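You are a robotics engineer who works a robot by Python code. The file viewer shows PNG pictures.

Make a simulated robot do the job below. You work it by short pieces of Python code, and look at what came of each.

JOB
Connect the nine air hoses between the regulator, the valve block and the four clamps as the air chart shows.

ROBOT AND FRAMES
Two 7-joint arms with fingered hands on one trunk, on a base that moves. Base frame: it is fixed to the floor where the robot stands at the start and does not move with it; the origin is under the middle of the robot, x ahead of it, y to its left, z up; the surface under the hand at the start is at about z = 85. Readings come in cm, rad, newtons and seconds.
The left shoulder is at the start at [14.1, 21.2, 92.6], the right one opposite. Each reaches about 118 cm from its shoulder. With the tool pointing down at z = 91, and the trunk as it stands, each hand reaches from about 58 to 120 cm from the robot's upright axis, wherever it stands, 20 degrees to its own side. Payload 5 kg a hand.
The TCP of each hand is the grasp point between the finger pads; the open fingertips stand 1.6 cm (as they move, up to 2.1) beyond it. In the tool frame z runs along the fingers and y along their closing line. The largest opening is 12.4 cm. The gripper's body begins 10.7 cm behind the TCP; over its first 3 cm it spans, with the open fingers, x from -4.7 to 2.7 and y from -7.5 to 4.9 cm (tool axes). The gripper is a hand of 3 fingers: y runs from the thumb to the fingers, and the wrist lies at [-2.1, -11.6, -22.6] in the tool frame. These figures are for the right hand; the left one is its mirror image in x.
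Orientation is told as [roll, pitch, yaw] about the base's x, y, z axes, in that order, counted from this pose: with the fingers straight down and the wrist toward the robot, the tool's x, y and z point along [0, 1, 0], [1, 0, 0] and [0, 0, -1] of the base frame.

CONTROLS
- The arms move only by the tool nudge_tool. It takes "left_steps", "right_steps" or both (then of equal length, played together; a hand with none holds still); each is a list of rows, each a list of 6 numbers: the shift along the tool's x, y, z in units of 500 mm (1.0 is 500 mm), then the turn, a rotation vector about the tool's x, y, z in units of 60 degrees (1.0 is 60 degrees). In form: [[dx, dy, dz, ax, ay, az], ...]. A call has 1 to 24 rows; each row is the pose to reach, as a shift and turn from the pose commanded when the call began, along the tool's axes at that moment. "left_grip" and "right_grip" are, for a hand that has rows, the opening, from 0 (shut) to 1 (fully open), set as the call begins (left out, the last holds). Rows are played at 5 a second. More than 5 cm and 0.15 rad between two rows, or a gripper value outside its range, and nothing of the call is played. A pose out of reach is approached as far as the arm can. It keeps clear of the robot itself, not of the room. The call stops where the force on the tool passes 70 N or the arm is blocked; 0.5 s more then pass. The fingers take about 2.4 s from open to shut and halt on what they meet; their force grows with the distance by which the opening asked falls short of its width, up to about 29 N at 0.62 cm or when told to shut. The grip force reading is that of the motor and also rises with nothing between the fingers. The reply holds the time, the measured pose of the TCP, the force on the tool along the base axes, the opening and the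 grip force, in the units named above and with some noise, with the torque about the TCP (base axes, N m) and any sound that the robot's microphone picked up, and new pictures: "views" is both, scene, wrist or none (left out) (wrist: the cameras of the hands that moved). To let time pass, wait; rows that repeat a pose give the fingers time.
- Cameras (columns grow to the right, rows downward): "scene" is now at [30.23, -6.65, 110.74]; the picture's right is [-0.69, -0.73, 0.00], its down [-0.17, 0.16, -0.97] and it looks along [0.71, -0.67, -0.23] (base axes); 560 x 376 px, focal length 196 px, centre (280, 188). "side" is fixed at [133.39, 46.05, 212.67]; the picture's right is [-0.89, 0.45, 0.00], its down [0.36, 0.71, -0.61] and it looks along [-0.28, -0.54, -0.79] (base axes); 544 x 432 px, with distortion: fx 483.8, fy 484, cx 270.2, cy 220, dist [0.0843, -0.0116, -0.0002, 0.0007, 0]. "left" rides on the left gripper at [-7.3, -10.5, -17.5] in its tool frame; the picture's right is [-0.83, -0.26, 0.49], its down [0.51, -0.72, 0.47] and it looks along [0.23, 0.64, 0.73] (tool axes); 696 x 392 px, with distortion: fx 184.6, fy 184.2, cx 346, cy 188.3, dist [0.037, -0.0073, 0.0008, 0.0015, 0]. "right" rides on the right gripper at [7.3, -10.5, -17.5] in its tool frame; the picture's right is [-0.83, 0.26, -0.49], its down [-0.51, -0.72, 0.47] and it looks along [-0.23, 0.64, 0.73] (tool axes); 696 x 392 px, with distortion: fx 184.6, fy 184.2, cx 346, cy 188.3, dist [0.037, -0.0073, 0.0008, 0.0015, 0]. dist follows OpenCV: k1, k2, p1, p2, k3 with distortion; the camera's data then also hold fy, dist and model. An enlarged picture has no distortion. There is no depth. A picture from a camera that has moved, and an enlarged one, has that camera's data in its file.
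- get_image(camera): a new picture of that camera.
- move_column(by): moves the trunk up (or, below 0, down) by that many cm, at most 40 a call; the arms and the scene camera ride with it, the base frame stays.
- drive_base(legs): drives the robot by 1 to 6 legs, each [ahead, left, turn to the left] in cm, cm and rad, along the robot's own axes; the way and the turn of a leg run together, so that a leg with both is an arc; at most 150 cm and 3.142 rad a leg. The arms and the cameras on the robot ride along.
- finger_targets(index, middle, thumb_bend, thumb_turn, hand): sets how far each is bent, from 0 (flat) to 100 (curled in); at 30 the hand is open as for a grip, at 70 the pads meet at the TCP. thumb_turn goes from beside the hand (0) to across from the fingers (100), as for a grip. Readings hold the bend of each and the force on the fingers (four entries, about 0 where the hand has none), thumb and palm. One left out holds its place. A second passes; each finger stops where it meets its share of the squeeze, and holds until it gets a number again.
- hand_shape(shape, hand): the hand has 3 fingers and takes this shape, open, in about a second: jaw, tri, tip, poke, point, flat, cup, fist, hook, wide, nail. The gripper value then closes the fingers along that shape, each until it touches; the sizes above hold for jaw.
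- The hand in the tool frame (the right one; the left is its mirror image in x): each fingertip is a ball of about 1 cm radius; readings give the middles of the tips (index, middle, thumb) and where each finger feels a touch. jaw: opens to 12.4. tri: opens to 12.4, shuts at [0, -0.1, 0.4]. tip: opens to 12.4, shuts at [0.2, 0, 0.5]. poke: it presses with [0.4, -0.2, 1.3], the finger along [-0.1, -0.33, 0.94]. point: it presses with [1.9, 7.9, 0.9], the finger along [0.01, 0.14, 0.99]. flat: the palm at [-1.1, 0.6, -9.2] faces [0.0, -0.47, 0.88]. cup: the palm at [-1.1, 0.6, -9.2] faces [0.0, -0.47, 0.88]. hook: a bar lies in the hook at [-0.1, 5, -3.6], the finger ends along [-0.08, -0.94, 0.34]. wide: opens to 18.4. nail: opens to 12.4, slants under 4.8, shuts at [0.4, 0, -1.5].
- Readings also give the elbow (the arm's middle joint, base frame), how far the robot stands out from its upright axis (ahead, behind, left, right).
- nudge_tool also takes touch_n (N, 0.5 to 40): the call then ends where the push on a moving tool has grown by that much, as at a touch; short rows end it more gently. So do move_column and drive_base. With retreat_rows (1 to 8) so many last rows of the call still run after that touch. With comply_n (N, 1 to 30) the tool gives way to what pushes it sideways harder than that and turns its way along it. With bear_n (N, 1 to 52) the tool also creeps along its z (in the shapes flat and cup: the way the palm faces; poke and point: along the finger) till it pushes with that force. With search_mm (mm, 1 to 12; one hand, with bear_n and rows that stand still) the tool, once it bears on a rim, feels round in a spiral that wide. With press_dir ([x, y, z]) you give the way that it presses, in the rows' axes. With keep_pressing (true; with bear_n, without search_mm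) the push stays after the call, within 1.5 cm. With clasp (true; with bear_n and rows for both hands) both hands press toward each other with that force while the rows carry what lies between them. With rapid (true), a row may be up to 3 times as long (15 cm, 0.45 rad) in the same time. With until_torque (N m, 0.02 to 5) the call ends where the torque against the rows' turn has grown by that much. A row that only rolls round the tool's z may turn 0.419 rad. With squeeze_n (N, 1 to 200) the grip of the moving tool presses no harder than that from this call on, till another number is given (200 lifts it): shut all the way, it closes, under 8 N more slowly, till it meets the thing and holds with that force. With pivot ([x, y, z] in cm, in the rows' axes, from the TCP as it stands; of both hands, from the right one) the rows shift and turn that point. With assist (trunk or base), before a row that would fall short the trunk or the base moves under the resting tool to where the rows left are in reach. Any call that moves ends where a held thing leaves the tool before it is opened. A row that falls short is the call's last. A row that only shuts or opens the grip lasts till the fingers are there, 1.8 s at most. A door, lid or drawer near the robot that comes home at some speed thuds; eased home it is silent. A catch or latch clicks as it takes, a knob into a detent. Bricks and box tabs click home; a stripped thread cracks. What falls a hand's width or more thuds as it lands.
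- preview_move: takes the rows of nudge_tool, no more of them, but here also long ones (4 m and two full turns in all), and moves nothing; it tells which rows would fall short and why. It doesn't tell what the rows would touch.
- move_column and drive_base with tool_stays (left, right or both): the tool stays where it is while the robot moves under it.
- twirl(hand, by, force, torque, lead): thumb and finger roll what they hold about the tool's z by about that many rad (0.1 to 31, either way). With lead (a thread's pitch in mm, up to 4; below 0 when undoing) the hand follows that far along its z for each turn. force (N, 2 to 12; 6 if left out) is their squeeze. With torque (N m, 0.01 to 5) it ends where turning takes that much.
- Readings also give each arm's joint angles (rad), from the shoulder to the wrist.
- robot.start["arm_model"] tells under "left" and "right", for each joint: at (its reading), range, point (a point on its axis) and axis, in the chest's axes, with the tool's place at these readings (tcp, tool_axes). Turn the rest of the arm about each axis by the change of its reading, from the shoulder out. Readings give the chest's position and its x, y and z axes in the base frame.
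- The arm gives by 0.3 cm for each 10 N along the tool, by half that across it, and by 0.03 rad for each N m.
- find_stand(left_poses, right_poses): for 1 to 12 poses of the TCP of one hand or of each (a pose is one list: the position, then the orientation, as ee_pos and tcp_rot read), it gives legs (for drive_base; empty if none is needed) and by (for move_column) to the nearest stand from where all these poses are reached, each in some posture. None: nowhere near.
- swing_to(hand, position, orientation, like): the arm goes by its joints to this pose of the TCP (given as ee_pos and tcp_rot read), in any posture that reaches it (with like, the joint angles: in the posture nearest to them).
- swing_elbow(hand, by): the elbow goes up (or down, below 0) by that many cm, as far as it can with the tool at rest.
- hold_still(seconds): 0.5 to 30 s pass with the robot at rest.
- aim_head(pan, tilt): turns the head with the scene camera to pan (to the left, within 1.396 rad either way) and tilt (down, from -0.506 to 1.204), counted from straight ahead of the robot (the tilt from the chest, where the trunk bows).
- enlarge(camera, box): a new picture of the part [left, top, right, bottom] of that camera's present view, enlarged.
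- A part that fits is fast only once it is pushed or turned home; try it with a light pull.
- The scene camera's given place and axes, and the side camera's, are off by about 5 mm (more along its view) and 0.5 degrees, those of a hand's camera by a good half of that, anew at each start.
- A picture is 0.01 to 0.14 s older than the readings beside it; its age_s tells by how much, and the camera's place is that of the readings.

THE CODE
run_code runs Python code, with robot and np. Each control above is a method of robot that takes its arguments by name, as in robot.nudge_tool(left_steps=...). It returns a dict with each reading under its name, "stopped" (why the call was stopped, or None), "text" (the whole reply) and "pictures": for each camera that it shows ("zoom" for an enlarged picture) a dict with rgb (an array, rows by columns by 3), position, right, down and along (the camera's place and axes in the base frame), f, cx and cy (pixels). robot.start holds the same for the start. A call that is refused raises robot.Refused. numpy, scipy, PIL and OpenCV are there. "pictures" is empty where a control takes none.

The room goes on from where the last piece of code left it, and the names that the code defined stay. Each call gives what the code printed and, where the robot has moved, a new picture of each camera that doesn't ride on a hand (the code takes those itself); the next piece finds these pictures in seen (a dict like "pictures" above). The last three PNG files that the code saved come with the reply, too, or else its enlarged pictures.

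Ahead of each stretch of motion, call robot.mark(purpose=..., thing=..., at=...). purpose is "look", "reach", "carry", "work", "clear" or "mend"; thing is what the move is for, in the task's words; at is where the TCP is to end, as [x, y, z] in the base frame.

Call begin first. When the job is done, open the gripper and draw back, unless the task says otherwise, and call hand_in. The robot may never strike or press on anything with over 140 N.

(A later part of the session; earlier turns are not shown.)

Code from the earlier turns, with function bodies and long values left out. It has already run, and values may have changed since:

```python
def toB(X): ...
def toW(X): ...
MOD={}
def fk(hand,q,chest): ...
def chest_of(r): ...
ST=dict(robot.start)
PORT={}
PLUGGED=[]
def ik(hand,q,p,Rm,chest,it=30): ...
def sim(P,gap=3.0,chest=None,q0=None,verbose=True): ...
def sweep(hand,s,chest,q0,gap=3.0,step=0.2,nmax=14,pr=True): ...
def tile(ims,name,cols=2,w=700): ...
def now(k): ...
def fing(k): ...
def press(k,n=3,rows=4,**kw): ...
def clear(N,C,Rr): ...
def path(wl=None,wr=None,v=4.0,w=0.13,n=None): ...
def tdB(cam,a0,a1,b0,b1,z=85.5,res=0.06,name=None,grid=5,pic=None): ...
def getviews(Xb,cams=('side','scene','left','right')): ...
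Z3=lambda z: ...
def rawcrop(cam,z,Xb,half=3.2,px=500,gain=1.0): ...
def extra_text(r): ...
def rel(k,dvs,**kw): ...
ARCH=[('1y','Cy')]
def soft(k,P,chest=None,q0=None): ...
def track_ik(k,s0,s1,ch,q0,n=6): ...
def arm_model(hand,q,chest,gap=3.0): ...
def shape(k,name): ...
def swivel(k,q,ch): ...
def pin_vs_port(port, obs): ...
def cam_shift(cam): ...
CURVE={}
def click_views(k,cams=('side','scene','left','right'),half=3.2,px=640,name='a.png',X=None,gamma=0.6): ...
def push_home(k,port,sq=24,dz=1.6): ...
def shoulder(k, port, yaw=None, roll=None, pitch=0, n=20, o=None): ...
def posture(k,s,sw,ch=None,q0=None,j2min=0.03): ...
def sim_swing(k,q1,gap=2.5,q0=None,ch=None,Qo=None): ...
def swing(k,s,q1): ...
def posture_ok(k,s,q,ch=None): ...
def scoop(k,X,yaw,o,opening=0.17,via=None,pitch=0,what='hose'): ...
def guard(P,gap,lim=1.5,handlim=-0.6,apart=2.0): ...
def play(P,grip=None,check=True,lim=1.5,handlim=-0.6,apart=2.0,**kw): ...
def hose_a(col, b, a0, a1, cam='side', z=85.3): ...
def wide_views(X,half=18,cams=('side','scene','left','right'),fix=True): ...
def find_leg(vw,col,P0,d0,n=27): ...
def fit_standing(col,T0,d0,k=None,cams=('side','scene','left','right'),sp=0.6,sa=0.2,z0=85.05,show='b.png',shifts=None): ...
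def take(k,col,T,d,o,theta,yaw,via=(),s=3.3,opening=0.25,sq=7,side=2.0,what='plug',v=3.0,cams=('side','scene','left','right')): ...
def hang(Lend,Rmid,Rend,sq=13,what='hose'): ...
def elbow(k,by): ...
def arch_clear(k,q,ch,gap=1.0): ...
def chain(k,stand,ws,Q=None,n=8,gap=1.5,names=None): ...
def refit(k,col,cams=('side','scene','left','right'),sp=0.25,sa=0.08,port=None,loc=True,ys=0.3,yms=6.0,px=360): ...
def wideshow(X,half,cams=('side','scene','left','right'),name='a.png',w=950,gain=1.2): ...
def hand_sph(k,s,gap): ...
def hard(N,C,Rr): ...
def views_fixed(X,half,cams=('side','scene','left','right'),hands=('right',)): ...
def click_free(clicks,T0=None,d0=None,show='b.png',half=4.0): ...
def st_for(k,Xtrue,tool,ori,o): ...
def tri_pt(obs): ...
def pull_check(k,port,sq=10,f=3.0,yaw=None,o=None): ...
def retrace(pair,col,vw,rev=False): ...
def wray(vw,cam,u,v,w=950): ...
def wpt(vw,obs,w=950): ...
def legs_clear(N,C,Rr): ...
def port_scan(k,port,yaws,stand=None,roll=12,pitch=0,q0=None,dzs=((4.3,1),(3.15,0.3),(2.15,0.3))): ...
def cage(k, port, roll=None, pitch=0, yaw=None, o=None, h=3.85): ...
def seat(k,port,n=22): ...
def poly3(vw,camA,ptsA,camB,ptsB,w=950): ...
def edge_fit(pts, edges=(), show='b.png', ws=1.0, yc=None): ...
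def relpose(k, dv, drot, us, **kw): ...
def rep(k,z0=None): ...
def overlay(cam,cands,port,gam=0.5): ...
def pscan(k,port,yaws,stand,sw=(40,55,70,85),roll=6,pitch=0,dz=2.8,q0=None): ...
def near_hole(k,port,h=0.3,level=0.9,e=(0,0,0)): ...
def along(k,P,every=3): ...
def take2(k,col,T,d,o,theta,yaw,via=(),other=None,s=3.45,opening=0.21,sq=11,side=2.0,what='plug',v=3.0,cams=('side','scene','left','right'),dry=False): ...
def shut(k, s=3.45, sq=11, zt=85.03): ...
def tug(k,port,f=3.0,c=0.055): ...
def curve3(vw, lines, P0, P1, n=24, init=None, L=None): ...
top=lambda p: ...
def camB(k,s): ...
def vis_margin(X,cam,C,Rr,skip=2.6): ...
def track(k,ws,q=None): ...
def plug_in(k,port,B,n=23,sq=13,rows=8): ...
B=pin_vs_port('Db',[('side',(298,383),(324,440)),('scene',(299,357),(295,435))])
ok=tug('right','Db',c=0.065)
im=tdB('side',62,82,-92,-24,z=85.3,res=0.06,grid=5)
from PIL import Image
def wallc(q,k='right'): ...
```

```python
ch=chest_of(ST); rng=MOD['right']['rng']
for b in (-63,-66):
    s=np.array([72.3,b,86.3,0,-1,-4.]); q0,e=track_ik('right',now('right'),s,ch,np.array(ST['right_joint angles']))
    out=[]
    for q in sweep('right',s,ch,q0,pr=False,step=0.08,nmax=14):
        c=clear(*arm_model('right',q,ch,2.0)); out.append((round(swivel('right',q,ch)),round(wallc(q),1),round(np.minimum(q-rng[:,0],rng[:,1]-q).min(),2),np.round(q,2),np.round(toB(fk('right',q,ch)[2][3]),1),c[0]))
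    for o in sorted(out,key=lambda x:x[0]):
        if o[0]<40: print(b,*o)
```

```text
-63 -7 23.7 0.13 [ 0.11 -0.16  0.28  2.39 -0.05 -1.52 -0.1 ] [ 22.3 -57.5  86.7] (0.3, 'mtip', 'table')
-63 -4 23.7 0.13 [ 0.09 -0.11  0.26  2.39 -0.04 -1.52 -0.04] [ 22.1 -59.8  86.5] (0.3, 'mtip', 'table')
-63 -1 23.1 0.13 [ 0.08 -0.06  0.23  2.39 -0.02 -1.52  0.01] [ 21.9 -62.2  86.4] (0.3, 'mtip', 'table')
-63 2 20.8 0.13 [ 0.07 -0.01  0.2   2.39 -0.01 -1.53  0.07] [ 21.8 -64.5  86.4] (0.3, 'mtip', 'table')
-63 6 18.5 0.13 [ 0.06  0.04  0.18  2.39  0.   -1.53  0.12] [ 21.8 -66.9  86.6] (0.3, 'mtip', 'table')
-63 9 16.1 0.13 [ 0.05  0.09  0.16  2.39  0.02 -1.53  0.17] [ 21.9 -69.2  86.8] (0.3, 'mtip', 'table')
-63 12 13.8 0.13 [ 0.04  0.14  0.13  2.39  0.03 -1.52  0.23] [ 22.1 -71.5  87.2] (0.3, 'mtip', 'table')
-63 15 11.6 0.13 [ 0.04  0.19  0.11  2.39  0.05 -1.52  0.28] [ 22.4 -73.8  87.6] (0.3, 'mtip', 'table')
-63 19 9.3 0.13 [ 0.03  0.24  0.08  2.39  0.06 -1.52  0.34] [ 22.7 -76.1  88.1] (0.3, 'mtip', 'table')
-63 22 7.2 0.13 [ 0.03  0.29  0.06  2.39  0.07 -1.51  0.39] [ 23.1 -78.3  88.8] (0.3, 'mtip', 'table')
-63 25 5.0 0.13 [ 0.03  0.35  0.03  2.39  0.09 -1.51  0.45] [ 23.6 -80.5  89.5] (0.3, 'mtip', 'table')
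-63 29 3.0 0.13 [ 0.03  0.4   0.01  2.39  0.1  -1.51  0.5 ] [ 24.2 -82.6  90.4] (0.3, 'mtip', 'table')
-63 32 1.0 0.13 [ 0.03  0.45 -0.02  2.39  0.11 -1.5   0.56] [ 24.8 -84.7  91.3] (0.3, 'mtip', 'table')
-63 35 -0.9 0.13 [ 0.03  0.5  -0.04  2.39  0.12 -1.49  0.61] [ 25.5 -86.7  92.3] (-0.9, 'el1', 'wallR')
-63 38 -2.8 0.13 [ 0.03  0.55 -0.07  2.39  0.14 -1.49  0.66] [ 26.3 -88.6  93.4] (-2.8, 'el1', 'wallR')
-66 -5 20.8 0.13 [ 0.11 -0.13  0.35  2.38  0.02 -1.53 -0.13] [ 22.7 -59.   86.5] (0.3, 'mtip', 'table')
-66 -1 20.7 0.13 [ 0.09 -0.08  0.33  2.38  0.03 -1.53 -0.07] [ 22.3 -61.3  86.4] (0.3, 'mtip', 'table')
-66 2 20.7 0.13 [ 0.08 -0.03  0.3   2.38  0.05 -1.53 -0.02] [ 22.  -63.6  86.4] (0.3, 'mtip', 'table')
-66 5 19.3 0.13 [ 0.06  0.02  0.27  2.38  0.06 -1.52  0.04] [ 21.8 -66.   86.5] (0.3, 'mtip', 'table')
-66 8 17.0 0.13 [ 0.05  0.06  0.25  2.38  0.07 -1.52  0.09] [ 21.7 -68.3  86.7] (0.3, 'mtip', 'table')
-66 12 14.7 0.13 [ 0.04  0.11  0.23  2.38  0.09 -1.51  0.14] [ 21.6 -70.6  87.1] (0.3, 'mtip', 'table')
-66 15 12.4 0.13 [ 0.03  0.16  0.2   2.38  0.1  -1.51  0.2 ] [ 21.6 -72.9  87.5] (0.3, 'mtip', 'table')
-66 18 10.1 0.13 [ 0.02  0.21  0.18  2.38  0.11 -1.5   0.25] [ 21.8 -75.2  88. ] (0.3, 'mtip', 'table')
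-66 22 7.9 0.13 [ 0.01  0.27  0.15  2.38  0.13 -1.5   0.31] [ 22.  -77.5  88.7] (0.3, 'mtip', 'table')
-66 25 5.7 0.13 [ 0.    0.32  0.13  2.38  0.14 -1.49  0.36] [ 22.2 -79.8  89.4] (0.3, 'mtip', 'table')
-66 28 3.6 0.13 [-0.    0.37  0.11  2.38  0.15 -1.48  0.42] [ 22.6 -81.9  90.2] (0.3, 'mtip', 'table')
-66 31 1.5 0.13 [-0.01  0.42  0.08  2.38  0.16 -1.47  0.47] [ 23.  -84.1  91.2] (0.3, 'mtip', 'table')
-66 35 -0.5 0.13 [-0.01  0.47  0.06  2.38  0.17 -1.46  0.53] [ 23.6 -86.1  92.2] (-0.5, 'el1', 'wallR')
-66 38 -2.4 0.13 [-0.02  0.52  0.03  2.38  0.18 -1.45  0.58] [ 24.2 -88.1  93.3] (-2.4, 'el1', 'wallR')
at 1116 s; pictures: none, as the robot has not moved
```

```python
robot.mark(purpose='clear',thing='blue plug in clamp D',at=toW(np.array([84,-58.5,96])).tolist())
r=rel('right',[Z3(-0.2)+np.array([0.05,-0.05,0])]*3,right_grip=0.15,squeeze_n=200); fing('right')
wr=[[96.3,-48.2,95.5,13.5,3,-24],[95.9,-49.2,97.6,13,2,-24],[94.3,-52.5,98.8,11,1,-22],[89.5,-56.5,98,7,0,-16],[84,-59.5,96,3,-1,-9]]
P=path(wr=wr,v=2.8); Q=sim(P,gap=1.9); soft('right',P); print('wall',wallc(Q['right']),'sw',swivel('right',Q['right'],ch))
r=play(P); print(extra_text(r)); fing('right'); print(toB(ST['right_elbow']),swivel('right',np.array(ST['right_joint angles']),chest_of(ST)))
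vw=wideshow([96,-36,100],18)
```

```text
> stops so far: 1
right S [ 96.22 -48.16  93.11  13.69   2.98 -24.02] gap 1.85 grip 0.1 tips [0.98, 1.7, 0.3] [-0.03, -2.11, 0.41] ff 6.1 0.0 touch [[1.92, 3.5, -0.47], None, None] F [-2.32, 2.21, 1.87]
 sim right N 11 | near 0.0 tip plugDb 0 | chart 40.0 cam 0 | ikerr 0.00 lim 0.22 q [ 0.44  0.45 -0.11  2.25  0.18 -1.75  0.64] elbow [ 42.32 -81.01  91.91]
 arms apart 28.0 cam fa14 0
  arches right 0.1 tip 3b-Db 2
wall 4.606683678462943 sw 27.875374198999
stops so far: 1
right S [ 84.04 -59.45  95.83   3.21  -0.63  -9.12] gap 1.99 grip 0.0 tips [1.21, 1.9, 0.57] [-0.01, -2.05, 0.31] ff 0.0 0.0 touch None F [0.2, -0.4, -0.2]
[ 42.48 -80.81  91.73] 27.670451312235937
['side', 'scene', 'right']
at 1120 s; pictures: scene, side, a.png
```

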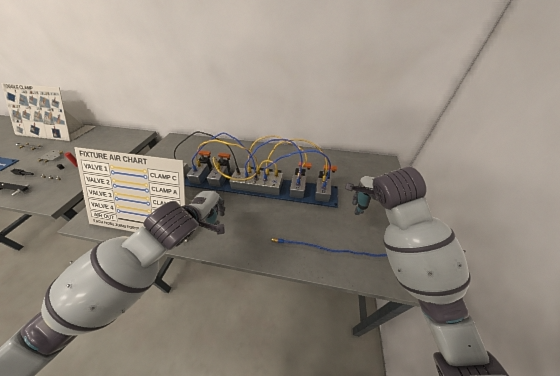

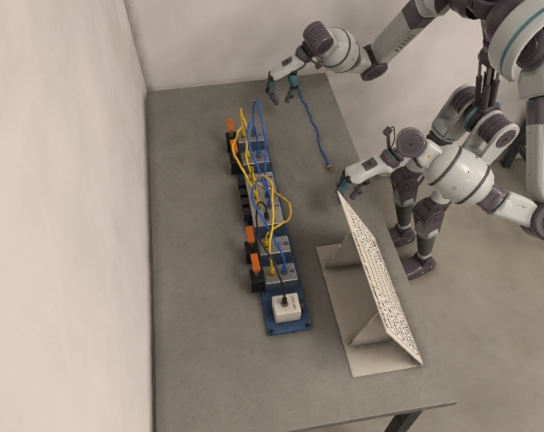

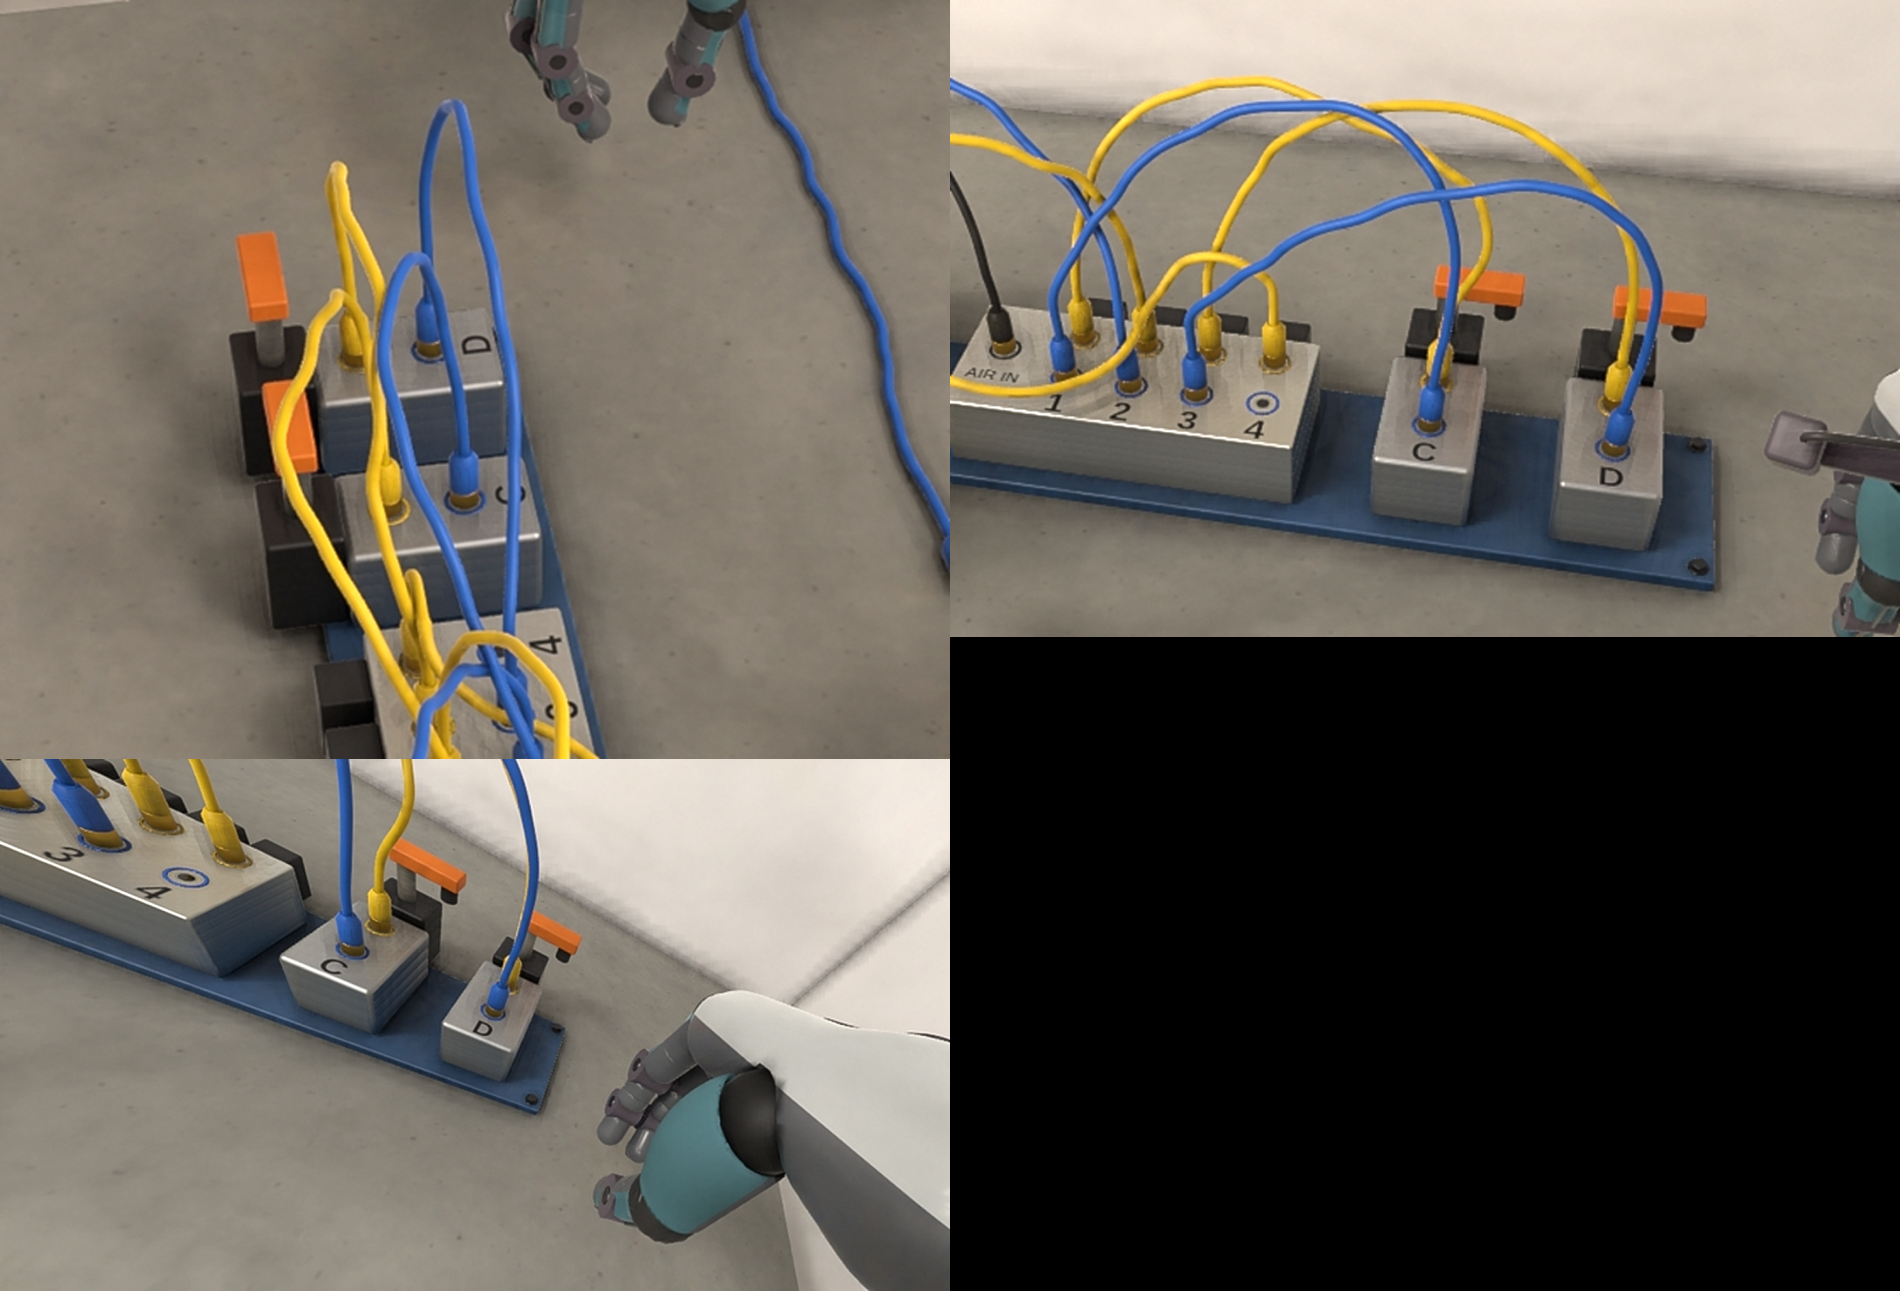

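```python
def c3(vw,lines,P0,P1,**kw):
    W={c:np.asarray(z['rgb']).shape[1]/950 for c,z in vw}
    return curve3(vw,{c:[(u*W[c],v*W[c]) for u,v in L] for c,L in lines.items()},P0,P1,**kw)
sc=lambda L:[(u-950,v) for u,v in L]
C=c3(vw,{'side':[(510,660),(512,580),(514,480),(511,380),(498,280),(478,205),(466,130),(453,104),(432,135),(426,200),(428,290)],
 'scene':sc([(1192,350),(1195,310),(1240,275),(1290,238),(1350,217),(1420,198),(1520,186),(1590,200),(1640,240),(1657,290),(1648,350),(1626,405)])},PORT['3b']+Z3(3.25),PORT['Db']+Z3(3.25))
CURVE[('3b','Db')]=C; print(np.round(C[::3],1).tolist())
C=c3(vw,{'side':[(520,730),(490,670),(465,610),(440,540),(410,480),(390,400),(388,320),(398,272),(416,257),(438,290),(457,370),(463,450)],
 'scene':sc([(1061,335),(1058,280),(1085,225),(1130,175),(1190,133),(1260,108),(1330,105),(1395,130),(1440,185),(1455,250),(1448,320),(1435,385)])},PORT['1b']+Z3(3.25),PORT['Cb']+Z3(3.25))
CURVE[('1b','Cb')]=C; print(np.round(C[::3],1).tolist())
ch=chest_of(ST); s=now('right'); out=[]
for q in sweep('right',s,ch,np.array(ST['right_joint angles']),pr=False,step=0.1,nmax=10):
    sw=swivel('right',q,ch)
    if sw<30:
        q2,e=track_ik('right',s,np.array([72.3,-65.5,86.3,0,-1,-2.]),ch,q)
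        print(round(sw),np.round(toB(fk('right',q,ch)[2][3]),1),clear(*arm_model('right',q,ch,2.0))[0],'-> sw',round(swivel('right',q2,ch)),'wall',round(wallc(q2),1))
```

```text
cost 35.8 length 55.3
[[96.6, -22.2, 94.4], [96.6, -22.9, 97.9], [96.1, -24.8, 100.9], [95.7, -27.2, 103.5], [95.4, -29.9, 105.8], [95.3, -33.1, 107.6], [95.4, -36.4, 108.8], [95.4, -39.9, 109.7], [95.5, -43.5, 109.6], [96.5, -44.7, 107.0], [97.3, -43.0, 104.0], [100.4, -43.4, 103.3], [101.9, -46.5, 103.5], [99.9, -48.5, 101.5], [97.5, -48.8, 98.9], [96.5, -48.2, 95.6]]
cost 59.1 length 53.5
[[96.7, -13.7, 94.4], [97.3, -14.1, 97.8], [98.3, -15.1, 100.9], [99.3, -17.2, 103.6], [100.1, -19.7, 105.9], [100.9, -22.4, 107.8], [98.8, -24.2, 109.5], [98.4, -27.1, 111.2], [99.3, -29.6, 113.2], [101.0, -29.0, 110.4], [102.0, -31.4, 108.7], [102.0, -34.4, 106.9], [101.1, -36.4, 104.3], [100.2, -37.2, 101.0], [99.9, -37.2, 97.6], [97.5, -37.0, 95.1]]
-11 [ 39.7 -55.   88.2] (7.4, 'fa33', 'table') -> sw -4 wall 20.8
-7 [ 39.7 -57.7  87.8] (7.2, 'fa33', 'table') -> sw 0 wall 20.8
-3 [ 39.8 -60.3  87.6] (7.1, 'fa33', 'table') -> sw 5 wall 19.6
1 [ 39.9 -63.   87.6] (7.0, 'fa33', 'table') -> sw 9 wall 16.6
5 [ 40.1 -65.7  87.7] (7.0, 'fa33', 'table') -> sw 13 wall 13.7
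8 [ 40.3 -68.3  88. ] (6.9, 'fa33', 'table') -> sw 17 wall 10.7
12 [ 40.6 -70.9  88.4] (7.0, 'fa33', 'table') -> sw 21 wall 7.8
16 [ 41.  -73.5  89. ] (7.1, 'fa33', 'table') -> sw 26 wall 5.0
20 [ 41.4 -76.   89.8] (7.3, 'fa33', 'table') -> sw 30 wall 2.2
24 [ 41.8 -78.5  90.8] (7.0, 'el1', 'wallR') -> sw 34 wall -0.4
28 [ 42.3 -80.9  91.9] (4.7, 'el1', 'wallR') -> sw 39 wall -3.0
at 1120 s; pictures: none, as the robot has not moved
```

```python
ini=[PORT['3b']+Z3(3.25),[96.6,-22.9,98],[95.7,-27,103.5],[95.3,-33,107.5],[95.4,-41,109.5],[95.6,-46,107.5],[96,-48.8,101],PORT['Db']+Z3(3.25)]
C=c3(vw,{'side':[(510,660),(512,580),(514,480),(511,380),(498,280),(478,205),(466,130),(453,104),(432,135),(426,200),(428,290)],
 'scene':sc([(1192,350),(1195,310),(1240,275),(1290,238),(1350,217),(1420,198),(1520,186),(1590,200),(1640,240),(1657,290),(1648,350),(1626,405)])},PORT['3b']+Z3(3.25),PORT['Db']+Z3(3.25),init=ini,L=46)
CURVE[('3b','Db')]=C; print(np.round(C[::3],1).tolist())
ini=[PORT['1b']+Z3(3.25),[97.3,-14.1,98],[99,-17,103.5],[100,-22,108],[100,-28,110],[99,-34,107.5],[97.5,-37,101],PORT['Cb']+Z3(3.25)]
C=c3(vw,{'side':[(520,730),(490,670),(465,610),(440,540),(410,480),(390,400),(388,320),(398,272),(416,257),(438,290),(457,370),(463,450)],
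 'scene':sc([(1061,335),(1058,280),(1085,225),(1130,175),(1190,133),(1260,108),(1330,105),(1395,130),(1440,185),(1455,250),(1448,320),(1435,385)])},PORT['1b']+Z3(3.25),PORT['Cb']+Z3(3.25),init=ini,L=45)
CURVE[('1b','Cb')]=C; print(np.round(C[::3],1).tolist())
robot.mark(purpose='reach',thing='last blue hose',at=toW(np.array([72.3,-65.5,86.0])).tolist())
elbow('right',-3.4); shape('right','nail'); fing('right')
for b in (-62,-64,-66): hose_a('b',b,66,78)
s=now('right'); q=np.array(ST['right_joint angles']); ch=chest_of(ST)
q2,e=track_ik('right',s,np.array([72.3,-65.5,86.3,0,-1,-2.]),ch,q); print(swivel('right',q2,ch),wallc(q2))
```

```text
cost 4.3 length 46.3
[[96.6, -22.2, 94.4], [96.6, -22.6, 97.4], [96.3, -24.0, 99.9], [95.9, -26.0, 102.2], [95.6, -28.0, 104.4], [95.3, -30.4, 106.2], [95.2, -33.1, 107.6], [95.4, -35.9, 108.7], [95.4, -38.8, 109.5], [95.4, -41.8, 109.8], [95.4, -44.7, 109.1], [95.7, -46.8, 107.0], [96.1, -48.1, 104.3], [96.3, -48.5, 101.4], [96.4, -48.6, 98.3], [96.5, -48.1, 95.4]]
cost 5.2 length 46.2
[[96.7, -13.7, 94.4], [97.2, -14.0, 97.3], [98.0, -14.7, 100.1], [98.9, -16.3, 102.5], [99.7, -18.2, 104.7], [100.4, -20.5, 106.5], [101.1, -23.1, 108.0], [101.2, -25.8, 109.1], [100.9, -28.7, 109.9], [100.2, -31.6, 110.0], [99.3, -34.3, 109.1], [98.3, -36.2, 107.0], [97.5, -37.3, 104.3], [97.0, -37.4, 101.4], [96.7, -37.3, 98.4], [96.6, -37.0, 95.4]]
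elbow  [ 0.43  0.24  0.01  2.24  0.06 -1.77  0.42] [ 40.75 -72.39  88.66] sw 14
right S [ 83.79 -59.22  97.74   3.04  -0.74  -9.01] gap 11.11 grip 0.1 tips [0.22, 7.0, 0.38] [-0.04, -7.1, 0.18] ff 0.1 0.0 touch None F [0.5, 0.2, -0.2]
hose at a=72.08 slope -4.2 deg, width 0.54, cols 100%
hose at a=72.15 slope -3.1 deg, width 0.54, cols 100%
hose at a=72.27 slope -0.8 deg, width 0.54, cols 100%
23.672152282899525 6.381663300766348
at 1124 s; pictures: scene, side, 5231_zoom.png, 5233_zoom.png, 5235_zoom.png
```

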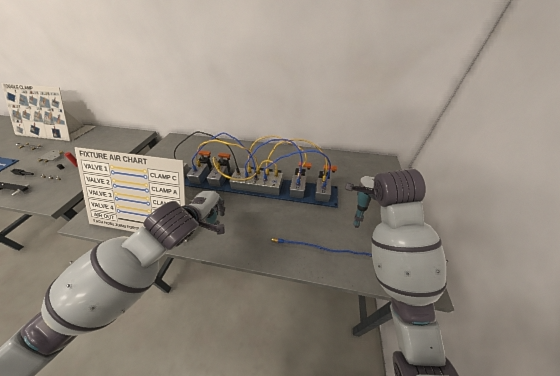

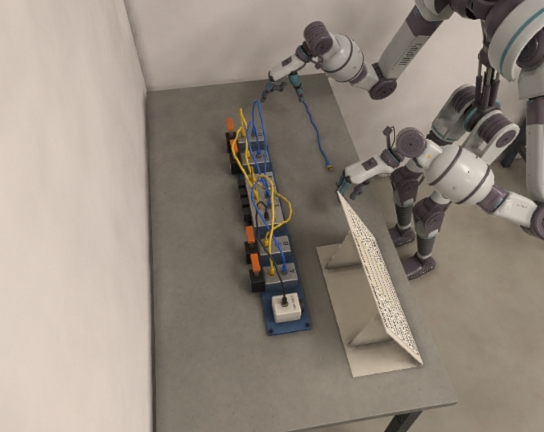

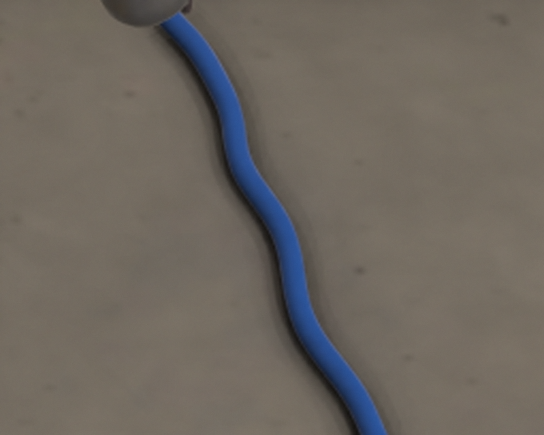

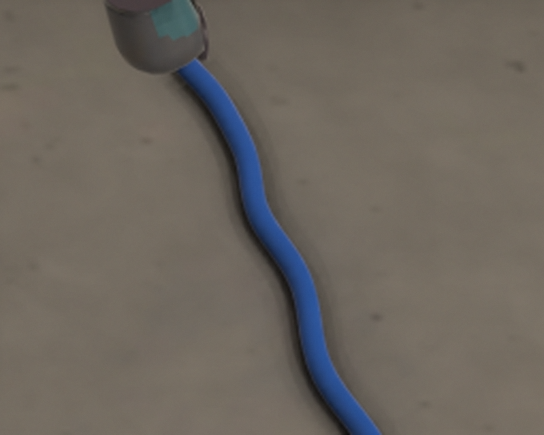

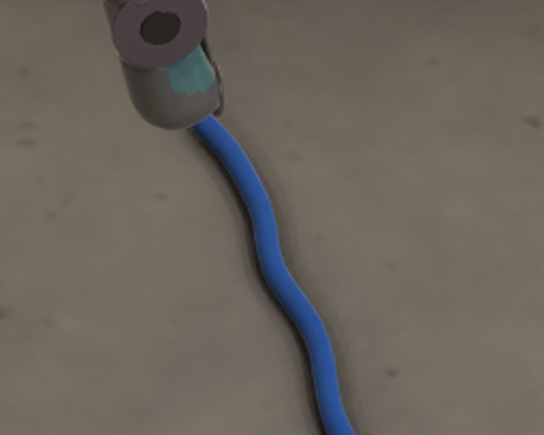

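```python
wr=[[77,-63.5,94,1,-1,-3],[72.9,-65.8,90.3,0,-1,1],[72.38,-66,88.3,0,-1,2]]
P=path(wr=wr,v=2.0); Q=sim(P,gap=2); print(wallc(Q['right']))
r=play(P,grip={'right':0.15}); print(extra_text(r)); fing('right')
try: hose_a('b',-62.5,69,76,cam='right'); hose_a('b',-62.5,69,76,cam='side')
except Exception as e: print(e)
vw=wideshow([72.3,-66,86.5],6,cams=('side','scene','right'))
```

```text
sim right N 11 | near 3.7 imid table 10 | chart 50.1 cam 0 | ikerr 0.00 lim 0.12 q [ 0.01  0.32  0.17  2.37  0.24 -1.46  0.25] elbow [ 22.55 -80.06  89.44]
 arms apart 29.6 cam cam 0
5.404207906141735
stops so far: 1
right S [ 72.25 -66.11  88.11  -0.06  -1.03   1.65] gap 1.76 grip 0.0 tips [0.43, 1.57, -1.63] [0.34, -1.92, -1.74] ff 0.0 0.0 touch None F [0.1, 0.9, -0.1]
hose at a=72.02 slope -4.8 deg, width 0.65, cols 100%
hose at a=72.09 slope -4.8 deg, width 0.54, cols 100%
['side', 'scene', 'right']
at 1129 s; pictures: scene, side, a.png
```

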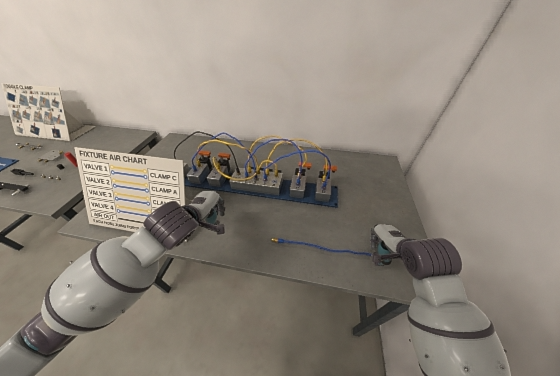

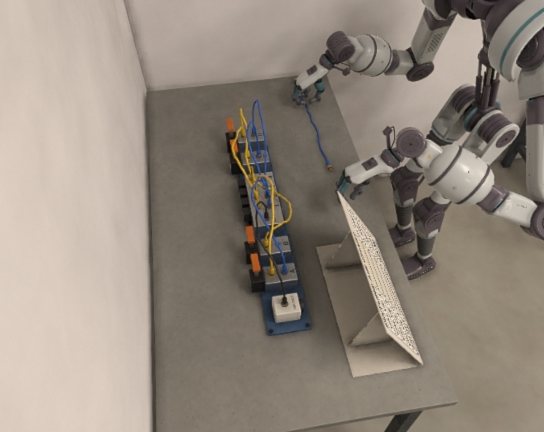

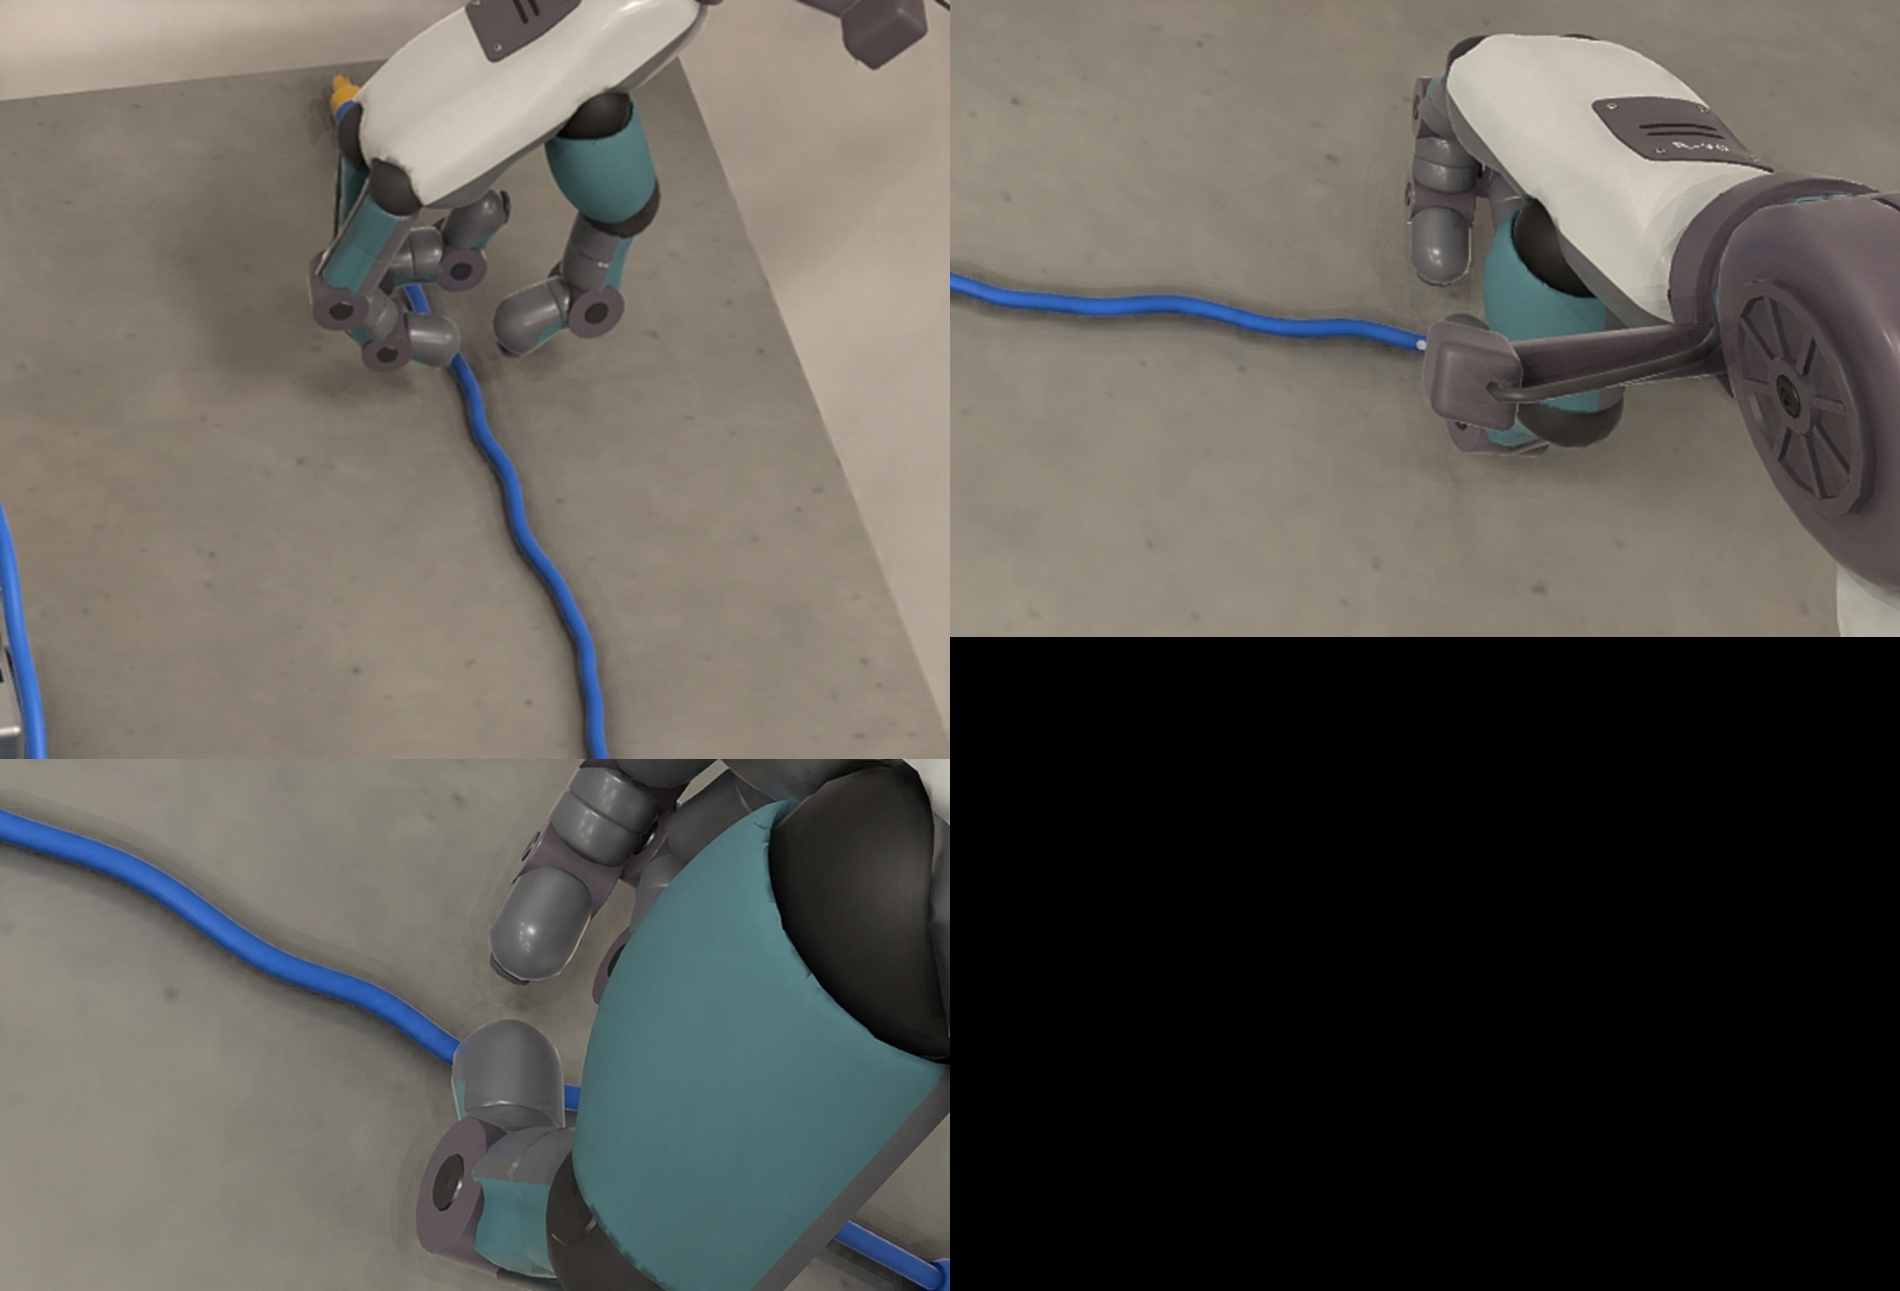

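```python
P=path(wr=[[72.46,-66,86.3,0,-1,2]],v=1.0)
r=play(P,handlim=-3); fing('right')
r=press('right',n=3.5,rows=4); fing('right'); print(ST['right_finger forces'])
```

```text
right S [ 72.4  -65.81  86.21   0.06  -1.03   1.65] gap 1.77 grip 0.0 tips [0.5, 1.9, -1.5] [0.39, -2.01, -1.64] ff 0.0 0.0 touch None F [0.2, -0.8, 1.3]
right S [ 72.49 -65.84  85.92   0.06  -1.15   1.65] gap 1.88 grip 0.0 tips [0.5, 1.9, -1.5] [0.39, -2.01, -1.64] ff 3.5 1.2 touch [[1.01, 1.31, -0.45], None, [0.27, -2.01, -0.61]] F [0.04, -0.2, 1.8]
[3.5, 0.1, 0.0, 0.1, 1.2, 0.0]
at 1131 s; pictures: scene, side
```

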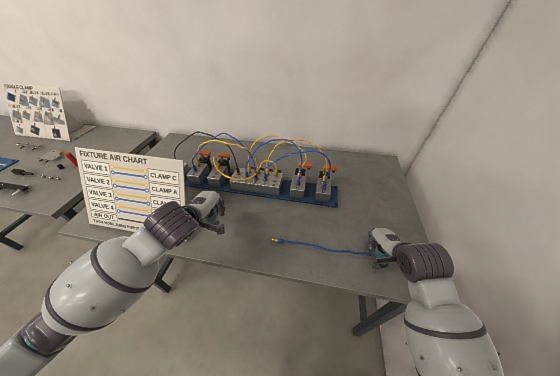

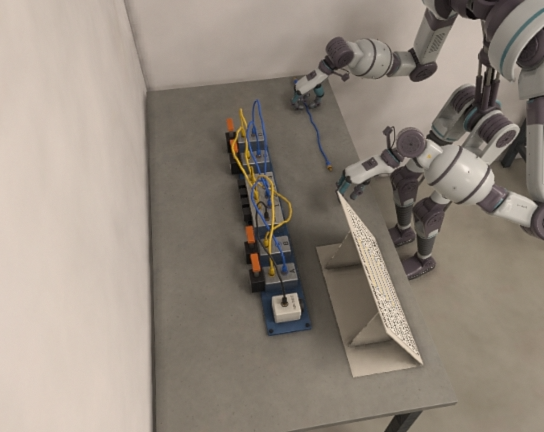

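```python
r=press('right',n=3.5,rows=3,right_grip=0,squeeze_n=5); fing('right')
robot.mark(purpose='carry',thing='last blue hose, to stand its plug on the table',at=toW(np.array([86,-37.6,119])).tolist())
r=rel('right',[Z3(z) for z in (0.8,1.6,2.5,3.5,4.6)]); fing('right')
vw=wideshow([72.3,-66,89],6,cams=('side','scene','right'))
```

```text
right S [ 72.43 -65.76  86.19   0.06  -1.15   1.65] gap 0.0 grip 0.0 tips [0.65, 0.91, -1.37] [0.31, -1.24, -1.59] ff 4.9 0.1 touch [[1.21, 0.36, -0.45], None, None] F [0.5, -0.36, 4.21]
  > stops so far: 1
right S [ 72.21 -65.86  90.41  -0.    -0.86   2.05] gap 0.0 grip 5.2 tips [0.62, 0.79, -1.44] [0.34, -1.09, -1.59] ff 0.0 0.0 touch None F [0.1, 0.2, 0.0]
['side', 'scene', 'right']
at 1134 s; pictures: scene, side, a.png
```

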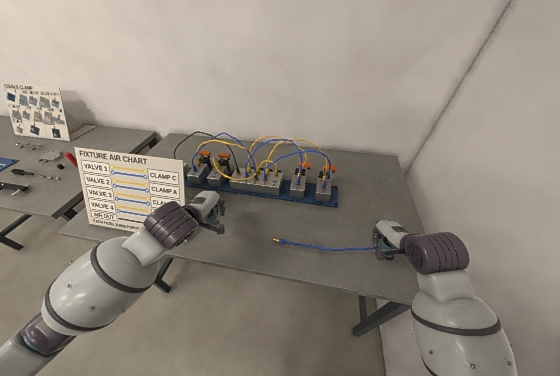

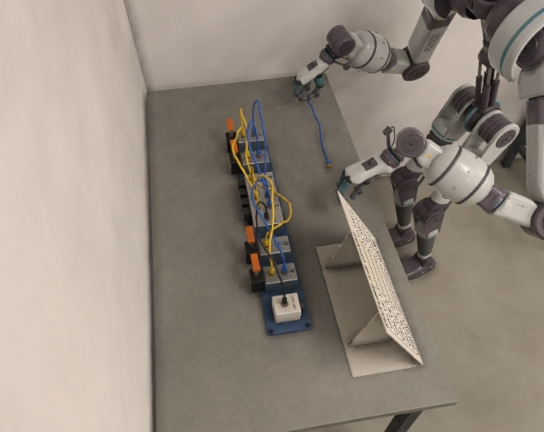

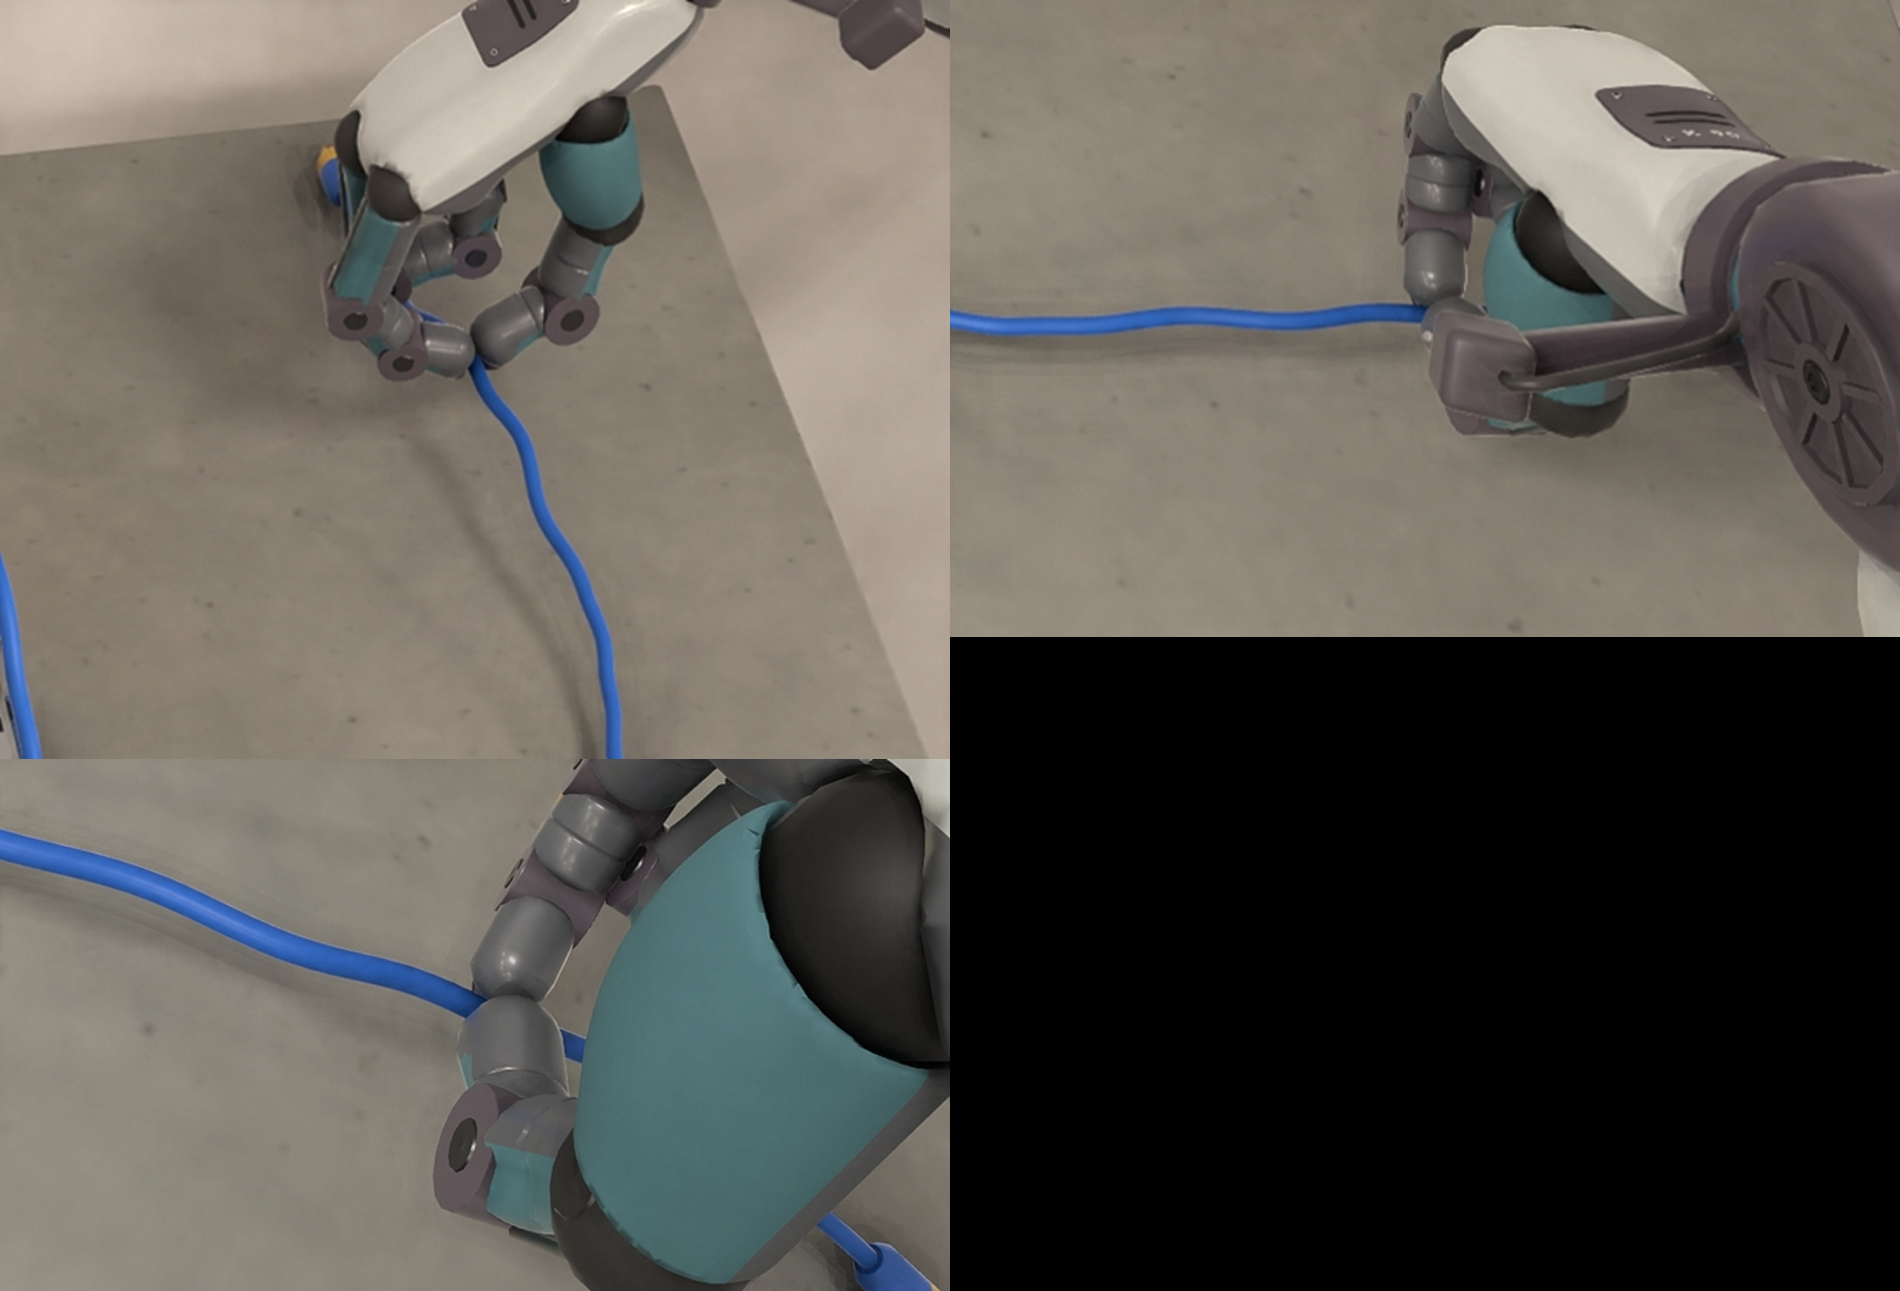

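```python
ims=[]
X=now('right')[:3]+Z3(-0.5)
for cam,z in getviews(X,('side','scene','right')):
    ims.append(np.ascontiguousarray((255*(rawcrop(cam,z,X,half=2.5,px=640)/255.)**0.6).astype(np.uint8)))
tile(ims,'a.png',cols=3,w=640)
print(ST['right_finger forces'],ST['right_grip_force'])
wr=[[75,-58,95,0,-6,1],[78.5,-49,101,0,-13,1],[81.5,-43.5,111,2,-28,-2],[85.5,-39.3,118.3,5,-33,-4],[86.5,-39,120.3,6,-32,-5],[86,-37.6,118.7,6,-30,-5]]
P=path(wr=wr,v=2.6); Q=sim(P,gap=1); soft('right',P); print(len(P['right']))
```

```text
[0.0, 0.1, 0.0, 0.0, 0.0, 0.0] 5.2
 sim right N 21 | near 3.3 el1 table 18 | chart 35.0 cam 20 | ikerr 0.00 lim 0.08 q [ 0.72 -0.02 -0.39  2.31 -0.43 -1.67  0.43] elbow [ 50.66 -56.4   92.23]
 arms apart 15.1 cam cam 12
  arches right 9.7 PIP 3b-Db 10
21
at 1134 s; pictures: a.png
```

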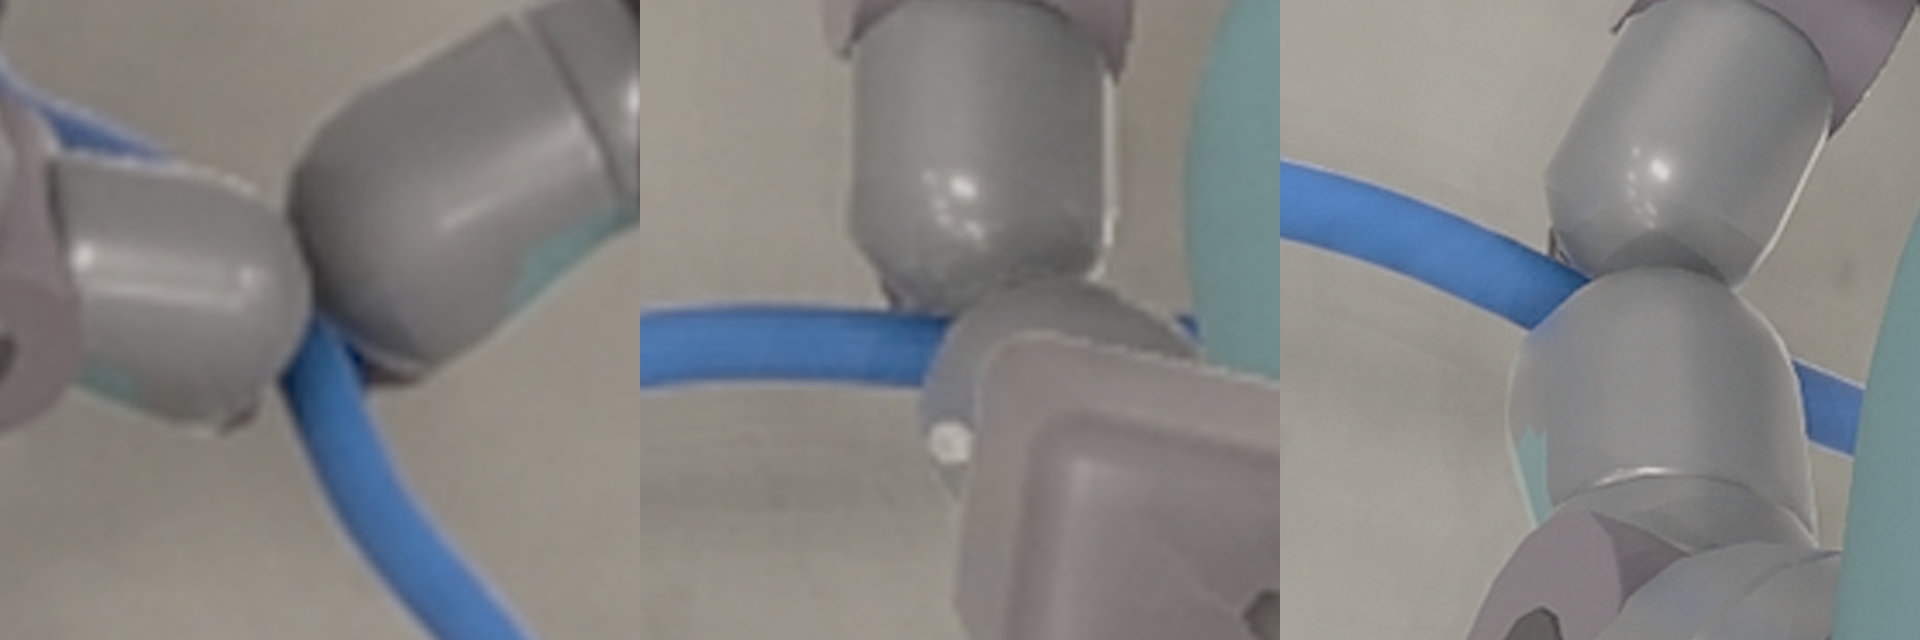

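```python
r=play(P); print(extra_text(r)); fing('right')
vw=wideshow([84,-36,100],22)
```

```text
stops so far: 1
right S [ 86.15 -37.38 118.93   6.3  -30.25  -5.23] gap 0.0 grip 5.6 tips [0.62, 0.79, -1.44] [0.34, -1.09, -1.59] ff 0.1 0.0 touch None F [-0.6, -0.3, 0.4]
['side', 'scene', 'right']
at 1141 s; pictures: scene, side, a.png
```

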